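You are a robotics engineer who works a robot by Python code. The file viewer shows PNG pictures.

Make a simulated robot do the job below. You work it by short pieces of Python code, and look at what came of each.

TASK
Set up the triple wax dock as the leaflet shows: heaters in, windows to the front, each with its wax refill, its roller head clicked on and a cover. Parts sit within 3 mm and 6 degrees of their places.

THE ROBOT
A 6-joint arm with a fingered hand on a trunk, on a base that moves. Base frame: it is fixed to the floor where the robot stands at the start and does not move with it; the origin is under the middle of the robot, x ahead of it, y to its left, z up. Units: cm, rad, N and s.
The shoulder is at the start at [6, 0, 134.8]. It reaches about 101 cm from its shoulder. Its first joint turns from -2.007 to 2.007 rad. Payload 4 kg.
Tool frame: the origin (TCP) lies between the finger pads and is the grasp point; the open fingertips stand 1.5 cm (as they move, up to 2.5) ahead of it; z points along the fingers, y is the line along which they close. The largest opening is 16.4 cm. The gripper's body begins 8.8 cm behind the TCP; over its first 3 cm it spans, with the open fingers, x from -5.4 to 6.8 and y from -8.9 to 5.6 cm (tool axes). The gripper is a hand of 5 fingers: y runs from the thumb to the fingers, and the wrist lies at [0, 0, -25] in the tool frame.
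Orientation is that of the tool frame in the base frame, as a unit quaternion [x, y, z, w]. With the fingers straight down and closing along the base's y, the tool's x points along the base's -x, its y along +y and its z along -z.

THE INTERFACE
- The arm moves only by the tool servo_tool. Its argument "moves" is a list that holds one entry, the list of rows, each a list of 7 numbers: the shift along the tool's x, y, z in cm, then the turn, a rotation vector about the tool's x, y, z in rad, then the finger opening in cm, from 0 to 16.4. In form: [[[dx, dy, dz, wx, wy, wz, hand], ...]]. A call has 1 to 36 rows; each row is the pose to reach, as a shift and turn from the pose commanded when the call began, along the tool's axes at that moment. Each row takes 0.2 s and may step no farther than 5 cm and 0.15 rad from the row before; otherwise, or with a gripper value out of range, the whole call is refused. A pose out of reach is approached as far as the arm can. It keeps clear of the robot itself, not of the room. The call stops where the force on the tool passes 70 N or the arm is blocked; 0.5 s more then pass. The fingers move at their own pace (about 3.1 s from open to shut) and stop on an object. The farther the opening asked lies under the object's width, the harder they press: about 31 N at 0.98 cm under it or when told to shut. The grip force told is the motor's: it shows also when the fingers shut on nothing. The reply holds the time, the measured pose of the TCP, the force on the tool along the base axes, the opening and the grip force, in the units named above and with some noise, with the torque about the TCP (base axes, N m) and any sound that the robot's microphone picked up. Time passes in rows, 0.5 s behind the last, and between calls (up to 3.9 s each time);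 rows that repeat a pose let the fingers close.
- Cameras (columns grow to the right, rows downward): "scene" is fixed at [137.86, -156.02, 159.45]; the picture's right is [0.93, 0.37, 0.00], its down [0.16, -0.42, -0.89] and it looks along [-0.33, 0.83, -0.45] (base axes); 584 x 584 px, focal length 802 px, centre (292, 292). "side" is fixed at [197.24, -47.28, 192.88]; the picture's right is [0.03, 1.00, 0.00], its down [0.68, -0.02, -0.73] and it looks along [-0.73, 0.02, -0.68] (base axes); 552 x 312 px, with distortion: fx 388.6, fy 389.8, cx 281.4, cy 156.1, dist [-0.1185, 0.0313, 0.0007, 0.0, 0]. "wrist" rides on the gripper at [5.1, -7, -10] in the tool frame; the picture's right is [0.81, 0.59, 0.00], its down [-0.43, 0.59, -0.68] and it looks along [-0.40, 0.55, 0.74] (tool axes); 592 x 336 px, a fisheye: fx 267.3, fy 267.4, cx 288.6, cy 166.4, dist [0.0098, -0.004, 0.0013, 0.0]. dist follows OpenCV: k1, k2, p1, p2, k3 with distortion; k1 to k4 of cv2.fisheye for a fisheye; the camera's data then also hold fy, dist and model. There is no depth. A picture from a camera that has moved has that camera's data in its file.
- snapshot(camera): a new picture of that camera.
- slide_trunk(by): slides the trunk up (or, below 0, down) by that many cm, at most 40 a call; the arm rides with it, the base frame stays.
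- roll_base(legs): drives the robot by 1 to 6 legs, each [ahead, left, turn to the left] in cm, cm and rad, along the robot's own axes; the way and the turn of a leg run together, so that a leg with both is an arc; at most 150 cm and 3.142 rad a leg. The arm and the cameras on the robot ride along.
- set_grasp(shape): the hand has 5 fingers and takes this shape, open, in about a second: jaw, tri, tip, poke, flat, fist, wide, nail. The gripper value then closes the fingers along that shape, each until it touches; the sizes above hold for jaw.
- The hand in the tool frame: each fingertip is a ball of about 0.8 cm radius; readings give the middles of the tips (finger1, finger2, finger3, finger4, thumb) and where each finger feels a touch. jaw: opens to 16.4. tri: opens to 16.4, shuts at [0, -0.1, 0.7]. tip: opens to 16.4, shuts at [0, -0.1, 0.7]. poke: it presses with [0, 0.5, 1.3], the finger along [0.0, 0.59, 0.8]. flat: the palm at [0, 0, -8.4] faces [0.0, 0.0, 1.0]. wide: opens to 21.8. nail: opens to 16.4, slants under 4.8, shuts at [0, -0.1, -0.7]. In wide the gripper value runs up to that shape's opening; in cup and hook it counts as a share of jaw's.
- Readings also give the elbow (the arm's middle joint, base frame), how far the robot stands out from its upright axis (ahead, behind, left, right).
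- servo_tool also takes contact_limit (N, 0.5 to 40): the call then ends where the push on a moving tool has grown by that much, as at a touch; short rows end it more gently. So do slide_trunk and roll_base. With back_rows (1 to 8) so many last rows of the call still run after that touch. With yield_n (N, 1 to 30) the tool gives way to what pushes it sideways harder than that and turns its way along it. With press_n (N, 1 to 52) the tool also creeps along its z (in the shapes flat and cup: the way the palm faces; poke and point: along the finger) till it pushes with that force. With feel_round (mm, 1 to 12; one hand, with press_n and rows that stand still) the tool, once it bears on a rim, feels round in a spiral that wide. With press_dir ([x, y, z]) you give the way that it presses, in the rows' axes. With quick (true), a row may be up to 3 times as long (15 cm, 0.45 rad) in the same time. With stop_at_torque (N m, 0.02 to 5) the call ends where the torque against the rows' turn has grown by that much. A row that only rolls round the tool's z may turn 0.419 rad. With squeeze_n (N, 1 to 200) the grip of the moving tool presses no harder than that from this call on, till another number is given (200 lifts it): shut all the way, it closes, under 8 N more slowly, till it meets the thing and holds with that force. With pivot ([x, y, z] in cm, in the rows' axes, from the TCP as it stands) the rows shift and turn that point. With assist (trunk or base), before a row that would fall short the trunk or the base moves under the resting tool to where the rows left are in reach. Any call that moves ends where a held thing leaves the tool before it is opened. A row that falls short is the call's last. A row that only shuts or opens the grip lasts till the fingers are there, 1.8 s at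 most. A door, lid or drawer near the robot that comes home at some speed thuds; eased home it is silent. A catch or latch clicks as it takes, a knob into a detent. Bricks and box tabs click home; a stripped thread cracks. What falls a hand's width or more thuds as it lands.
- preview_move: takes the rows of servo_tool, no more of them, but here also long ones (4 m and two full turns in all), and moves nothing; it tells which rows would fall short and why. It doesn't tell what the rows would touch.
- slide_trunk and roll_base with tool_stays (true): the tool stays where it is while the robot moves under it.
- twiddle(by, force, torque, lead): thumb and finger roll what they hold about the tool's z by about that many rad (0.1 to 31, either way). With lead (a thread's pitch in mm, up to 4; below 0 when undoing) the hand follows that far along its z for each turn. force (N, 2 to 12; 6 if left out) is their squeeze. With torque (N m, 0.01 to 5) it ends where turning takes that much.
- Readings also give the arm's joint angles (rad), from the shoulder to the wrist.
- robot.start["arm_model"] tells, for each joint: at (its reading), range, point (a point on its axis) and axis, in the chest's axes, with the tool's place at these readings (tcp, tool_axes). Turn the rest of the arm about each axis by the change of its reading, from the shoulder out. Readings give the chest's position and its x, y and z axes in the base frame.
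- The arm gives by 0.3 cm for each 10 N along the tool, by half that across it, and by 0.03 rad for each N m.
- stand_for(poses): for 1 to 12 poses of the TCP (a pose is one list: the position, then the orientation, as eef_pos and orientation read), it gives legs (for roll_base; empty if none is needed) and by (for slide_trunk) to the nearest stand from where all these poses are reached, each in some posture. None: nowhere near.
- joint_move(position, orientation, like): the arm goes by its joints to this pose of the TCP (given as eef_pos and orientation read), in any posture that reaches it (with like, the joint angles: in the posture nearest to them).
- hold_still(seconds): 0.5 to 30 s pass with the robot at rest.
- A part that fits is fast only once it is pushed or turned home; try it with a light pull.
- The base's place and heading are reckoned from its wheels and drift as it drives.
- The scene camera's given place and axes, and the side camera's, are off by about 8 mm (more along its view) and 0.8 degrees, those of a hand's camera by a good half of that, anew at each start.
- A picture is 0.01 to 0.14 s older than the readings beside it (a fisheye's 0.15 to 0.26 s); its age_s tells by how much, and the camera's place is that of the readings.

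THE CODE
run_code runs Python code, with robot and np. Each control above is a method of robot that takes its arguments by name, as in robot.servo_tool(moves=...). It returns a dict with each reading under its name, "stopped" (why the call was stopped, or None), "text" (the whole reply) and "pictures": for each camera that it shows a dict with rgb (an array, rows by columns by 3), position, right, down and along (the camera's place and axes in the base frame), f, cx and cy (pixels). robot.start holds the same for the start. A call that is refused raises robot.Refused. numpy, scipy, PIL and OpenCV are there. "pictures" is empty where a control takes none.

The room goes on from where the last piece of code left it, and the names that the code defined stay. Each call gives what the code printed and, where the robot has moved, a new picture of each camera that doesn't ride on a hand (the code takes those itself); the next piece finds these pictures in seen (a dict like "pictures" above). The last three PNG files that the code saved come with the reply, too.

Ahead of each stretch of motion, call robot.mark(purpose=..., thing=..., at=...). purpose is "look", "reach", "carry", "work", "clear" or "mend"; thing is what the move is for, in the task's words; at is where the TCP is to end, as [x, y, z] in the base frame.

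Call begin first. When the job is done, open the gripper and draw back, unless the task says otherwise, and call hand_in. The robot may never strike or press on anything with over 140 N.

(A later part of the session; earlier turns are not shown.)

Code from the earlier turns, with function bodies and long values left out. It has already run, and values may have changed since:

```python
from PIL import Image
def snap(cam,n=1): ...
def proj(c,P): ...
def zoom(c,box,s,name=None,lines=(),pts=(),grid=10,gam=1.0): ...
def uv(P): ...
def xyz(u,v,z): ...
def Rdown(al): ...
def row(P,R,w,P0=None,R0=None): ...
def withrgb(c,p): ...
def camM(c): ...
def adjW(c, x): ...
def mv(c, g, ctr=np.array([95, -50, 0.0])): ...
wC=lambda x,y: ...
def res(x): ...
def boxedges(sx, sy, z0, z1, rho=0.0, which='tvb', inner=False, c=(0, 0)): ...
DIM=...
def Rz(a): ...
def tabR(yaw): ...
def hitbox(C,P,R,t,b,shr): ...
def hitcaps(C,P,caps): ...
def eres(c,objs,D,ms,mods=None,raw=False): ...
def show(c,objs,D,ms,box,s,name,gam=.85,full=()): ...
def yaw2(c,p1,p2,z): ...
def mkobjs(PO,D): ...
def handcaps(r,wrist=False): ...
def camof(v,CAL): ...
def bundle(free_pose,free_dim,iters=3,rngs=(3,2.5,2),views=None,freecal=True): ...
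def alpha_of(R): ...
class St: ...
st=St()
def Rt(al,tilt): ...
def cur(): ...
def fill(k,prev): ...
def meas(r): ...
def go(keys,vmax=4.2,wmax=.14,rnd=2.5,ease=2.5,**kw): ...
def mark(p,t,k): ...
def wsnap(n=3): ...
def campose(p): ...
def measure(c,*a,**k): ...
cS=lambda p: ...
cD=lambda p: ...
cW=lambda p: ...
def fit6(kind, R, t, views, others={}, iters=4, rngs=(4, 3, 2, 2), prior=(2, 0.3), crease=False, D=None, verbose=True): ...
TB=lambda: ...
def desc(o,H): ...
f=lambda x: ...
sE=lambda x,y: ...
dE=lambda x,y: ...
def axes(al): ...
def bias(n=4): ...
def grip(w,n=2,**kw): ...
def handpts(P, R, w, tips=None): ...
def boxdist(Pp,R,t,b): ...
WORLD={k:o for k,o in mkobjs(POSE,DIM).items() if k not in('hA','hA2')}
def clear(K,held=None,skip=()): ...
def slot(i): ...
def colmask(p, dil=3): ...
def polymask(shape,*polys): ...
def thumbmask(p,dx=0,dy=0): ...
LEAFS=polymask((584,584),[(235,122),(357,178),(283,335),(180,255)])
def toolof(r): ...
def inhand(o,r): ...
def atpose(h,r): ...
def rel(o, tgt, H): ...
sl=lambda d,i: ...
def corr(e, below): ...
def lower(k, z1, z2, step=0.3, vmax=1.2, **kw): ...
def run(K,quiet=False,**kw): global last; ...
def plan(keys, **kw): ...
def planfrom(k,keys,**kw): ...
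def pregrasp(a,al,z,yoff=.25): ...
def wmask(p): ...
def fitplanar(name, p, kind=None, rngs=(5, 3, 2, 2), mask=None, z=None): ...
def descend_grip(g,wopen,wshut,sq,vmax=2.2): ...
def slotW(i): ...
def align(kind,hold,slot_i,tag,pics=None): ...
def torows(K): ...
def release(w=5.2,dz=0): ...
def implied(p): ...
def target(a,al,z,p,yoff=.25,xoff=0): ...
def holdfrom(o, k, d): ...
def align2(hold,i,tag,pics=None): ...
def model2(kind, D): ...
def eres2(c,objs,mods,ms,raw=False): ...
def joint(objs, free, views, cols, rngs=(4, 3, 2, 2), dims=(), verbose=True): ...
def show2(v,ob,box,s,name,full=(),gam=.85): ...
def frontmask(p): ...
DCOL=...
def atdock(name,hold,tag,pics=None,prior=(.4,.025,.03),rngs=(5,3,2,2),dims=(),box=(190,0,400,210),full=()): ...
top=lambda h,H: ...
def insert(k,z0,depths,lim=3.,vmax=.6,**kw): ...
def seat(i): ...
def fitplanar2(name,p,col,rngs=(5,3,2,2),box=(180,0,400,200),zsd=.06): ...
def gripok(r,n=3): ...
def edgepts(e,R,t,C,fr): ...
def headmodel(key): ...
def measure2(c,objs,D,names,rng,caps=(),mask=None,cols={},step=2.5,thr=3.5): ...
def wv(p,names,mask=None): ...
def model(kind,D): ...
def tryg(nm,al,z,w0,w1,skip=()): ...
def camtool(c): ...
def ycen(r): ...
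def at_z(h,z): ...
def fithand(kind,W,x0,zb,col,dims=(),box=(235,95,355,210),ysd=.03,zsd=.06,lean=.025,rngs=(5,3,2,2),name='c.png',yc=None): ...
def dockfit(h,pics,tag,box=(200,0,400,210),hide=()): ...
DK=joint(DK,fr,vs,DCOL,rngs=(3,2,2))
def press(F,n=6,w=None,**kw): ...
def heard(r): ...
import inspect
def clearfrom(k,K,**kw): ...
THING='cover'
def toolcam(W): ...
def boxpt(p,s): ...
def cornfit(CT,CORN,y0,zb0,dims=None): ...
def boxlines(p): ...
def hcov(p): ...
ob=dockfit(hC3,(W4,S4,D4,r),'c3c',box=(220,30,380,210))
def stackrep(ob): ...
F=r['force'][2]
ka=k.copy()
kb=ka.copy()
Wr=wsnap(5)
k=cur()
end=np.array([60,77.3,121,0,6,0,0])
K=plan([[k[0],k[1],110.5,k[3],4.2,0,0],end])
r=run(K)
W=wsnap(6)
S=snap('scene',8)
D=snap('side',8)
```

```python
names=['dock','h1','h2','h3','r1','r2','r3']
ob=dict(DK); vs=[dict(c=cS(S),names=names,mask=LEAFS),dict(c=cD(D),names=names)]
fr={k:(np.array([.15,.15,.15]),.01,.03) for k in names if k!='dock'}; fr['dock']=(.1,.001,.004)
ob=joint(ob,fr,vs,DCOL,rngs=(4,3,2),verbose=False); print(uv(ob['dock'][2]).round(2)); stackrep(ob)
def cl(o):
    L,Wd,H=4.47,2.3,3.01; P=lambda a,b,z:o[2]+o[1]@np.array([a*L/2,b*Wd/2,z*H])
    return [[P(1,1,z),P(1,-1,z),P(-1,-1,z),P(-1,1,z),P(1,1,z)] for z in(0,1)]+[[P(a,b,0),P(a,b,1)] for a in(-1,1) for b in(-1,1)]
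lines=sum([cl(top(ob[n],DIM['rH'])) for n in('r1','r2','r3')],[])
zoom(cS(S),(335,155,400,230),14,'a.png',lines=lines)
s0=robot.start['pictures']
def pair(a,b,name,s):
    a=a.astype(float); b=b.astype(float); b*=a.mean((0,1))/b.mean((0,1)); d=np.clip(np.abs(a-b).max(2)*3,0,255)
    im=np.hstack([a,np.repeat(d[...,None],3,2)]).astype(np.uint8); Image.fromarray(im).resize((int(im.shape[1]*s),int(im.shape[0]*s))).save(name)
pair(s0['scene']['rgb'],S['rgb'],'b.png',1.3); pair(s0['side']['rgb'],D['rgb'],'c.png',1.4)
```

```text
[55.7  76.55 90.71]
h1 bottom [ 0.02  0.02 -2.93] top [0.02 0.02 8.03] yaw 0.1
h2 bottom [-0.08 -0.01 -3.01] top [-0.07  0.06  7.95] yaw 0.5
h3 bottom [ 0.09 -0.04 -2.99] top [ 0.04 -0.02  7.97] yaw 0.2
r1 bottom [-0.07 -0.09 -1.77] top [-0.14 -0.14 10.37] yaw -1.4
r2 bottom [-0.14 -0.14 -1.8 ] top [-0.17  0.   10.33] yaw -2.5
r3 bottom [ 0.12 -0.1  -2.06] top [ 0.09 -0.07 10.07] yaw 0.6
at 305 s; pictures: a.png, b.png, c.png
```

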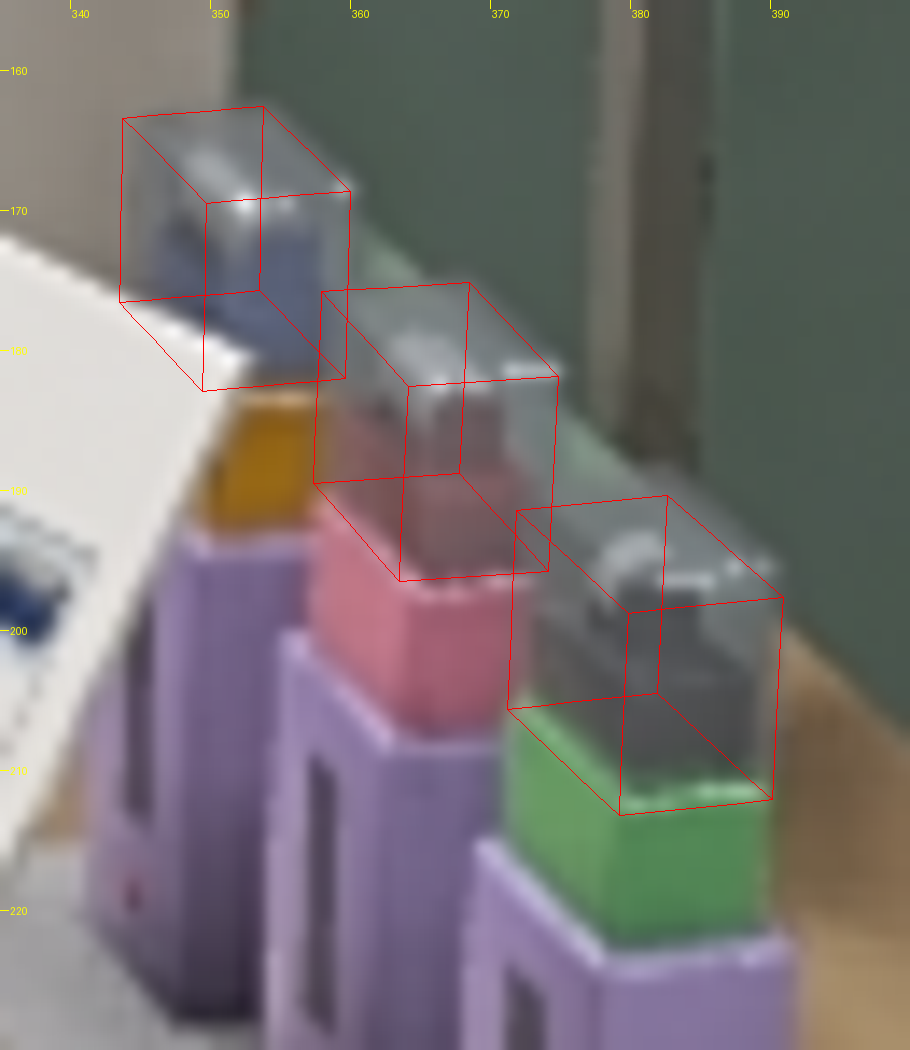

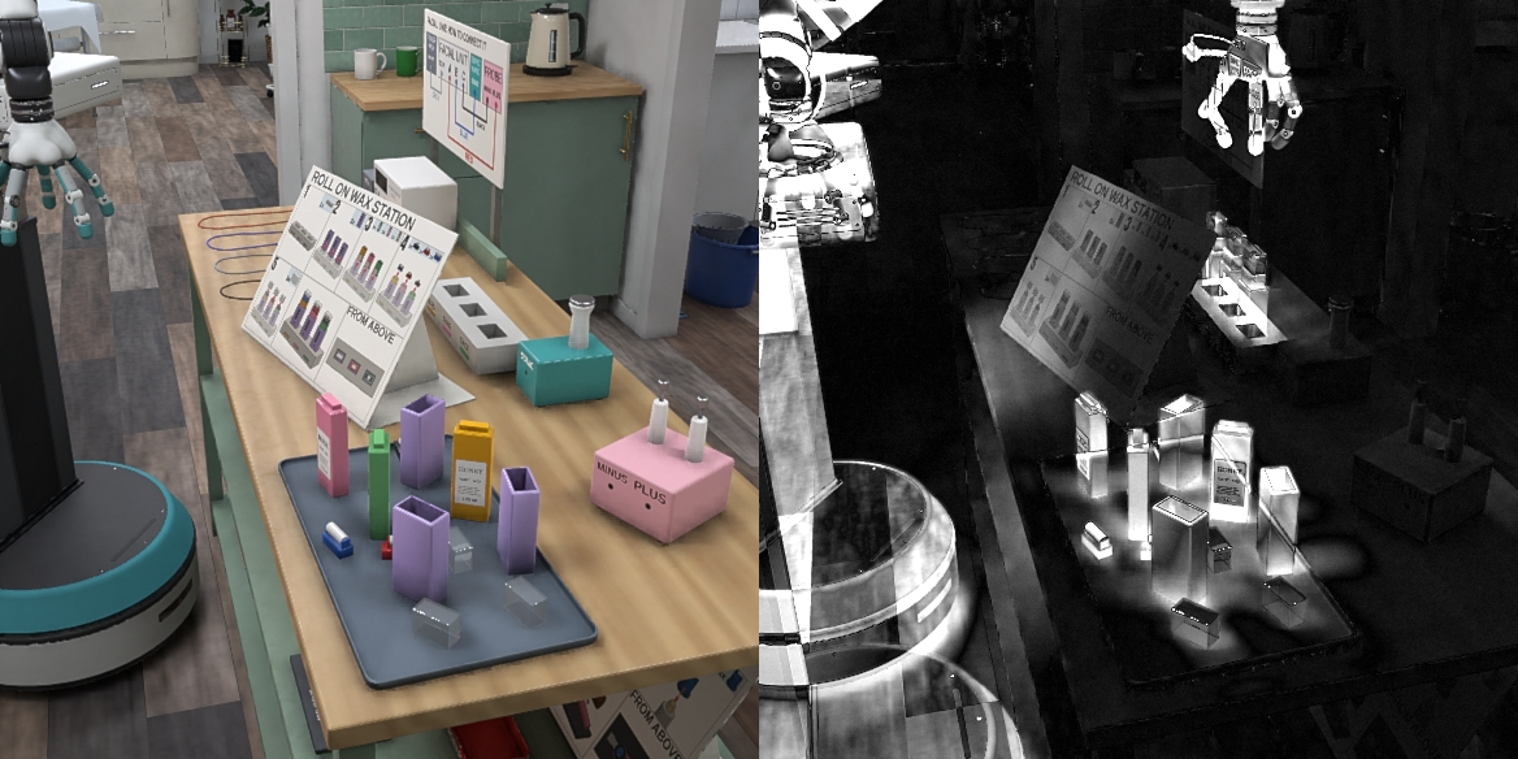

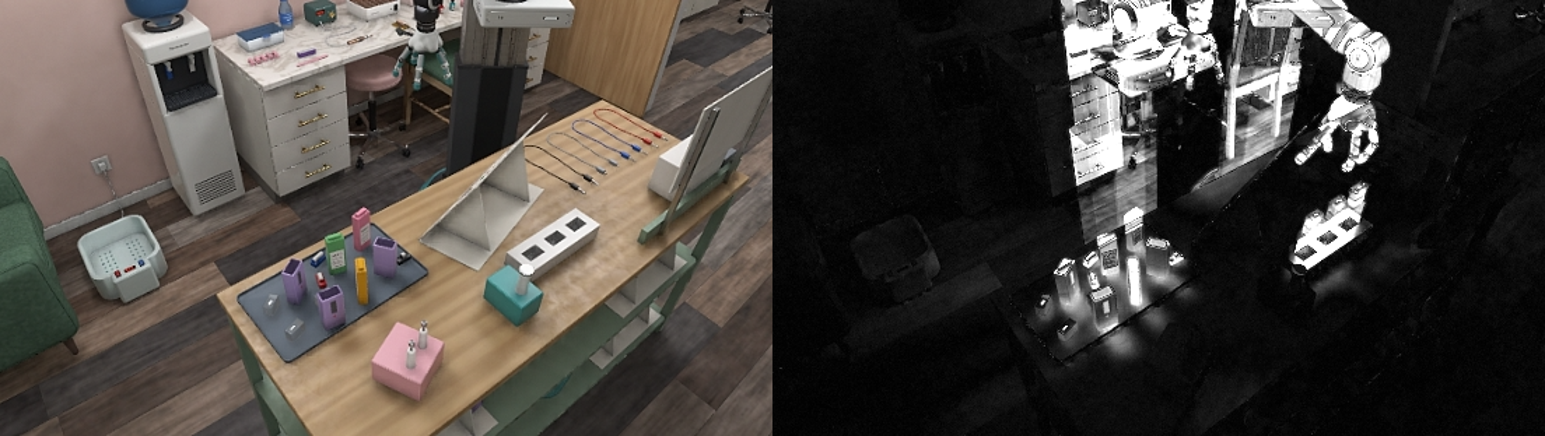

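```python
td=DK['dock'][2]; Rd=DK['dock'][1]
ideal=[('cover',Rd,td+Rd@np.array([i*DIM['pitch'],0,10.36])) for i in(-1,0,1)]
lines=sum([cl(o) for o in ideal],[])
zoom(cS(S),(335,155,400,230),14,'a.png',lines=lines); zoom(cD(D),(370,122,432,180),16,'b.png',lines=lines)
for o in ideal: print(proj(cS(S),np.array([o[2]+o[1]@np.array([2.235,1.15,3.01]),o[2]+o[1]@np.array([2.235,1.15,0])])).round(1))
```

```text
[[361.1 168.8]
 [360.6 182.2]]
[[375.4 181.8]
 [374.8 195.7]]
[[391.1 196.1]
 [390.4 210.5]]
at 305 s; pictures: a.png, b.png
```

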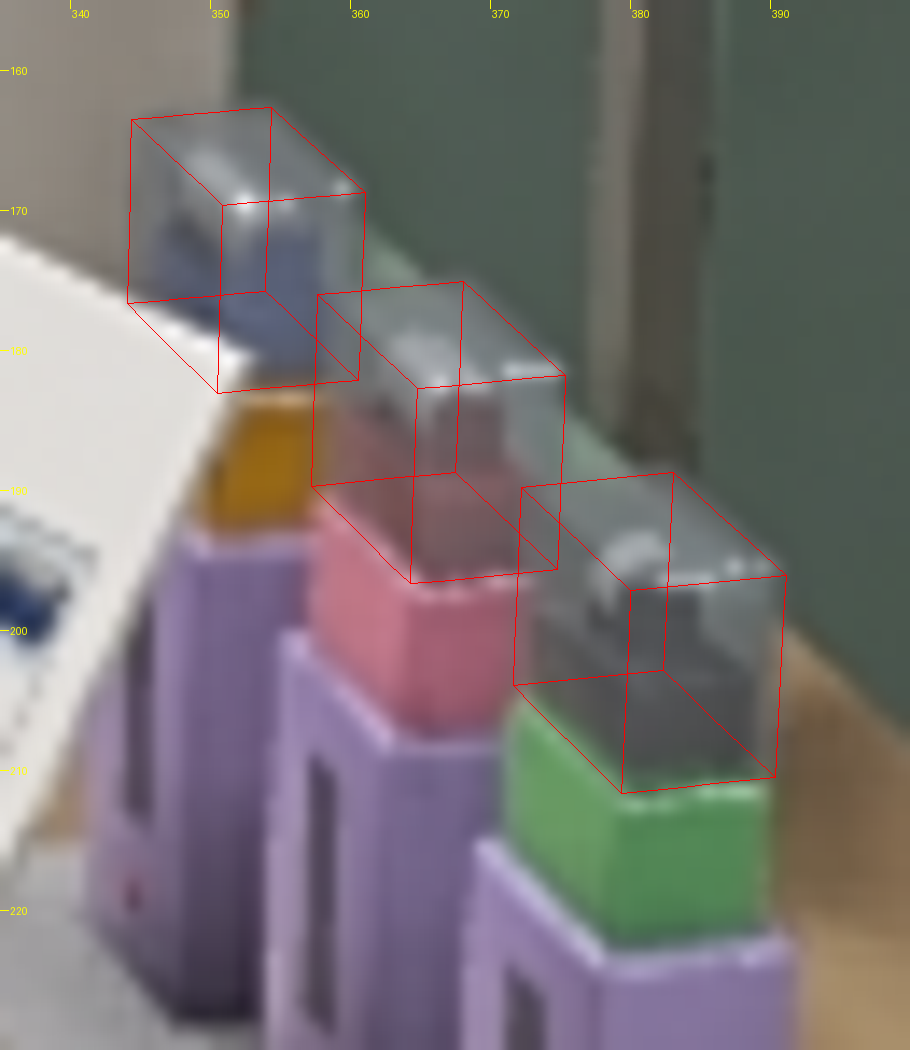

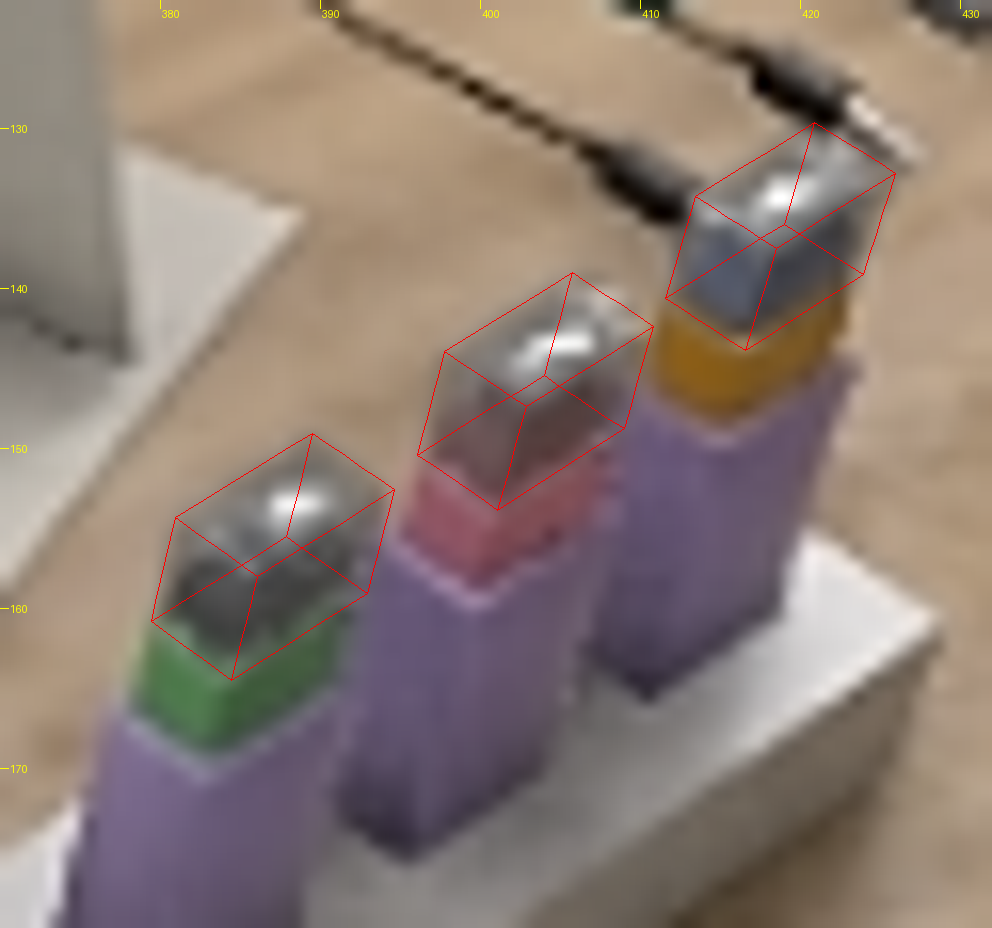

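Request:
hand_in()

```text
Handed in.
```

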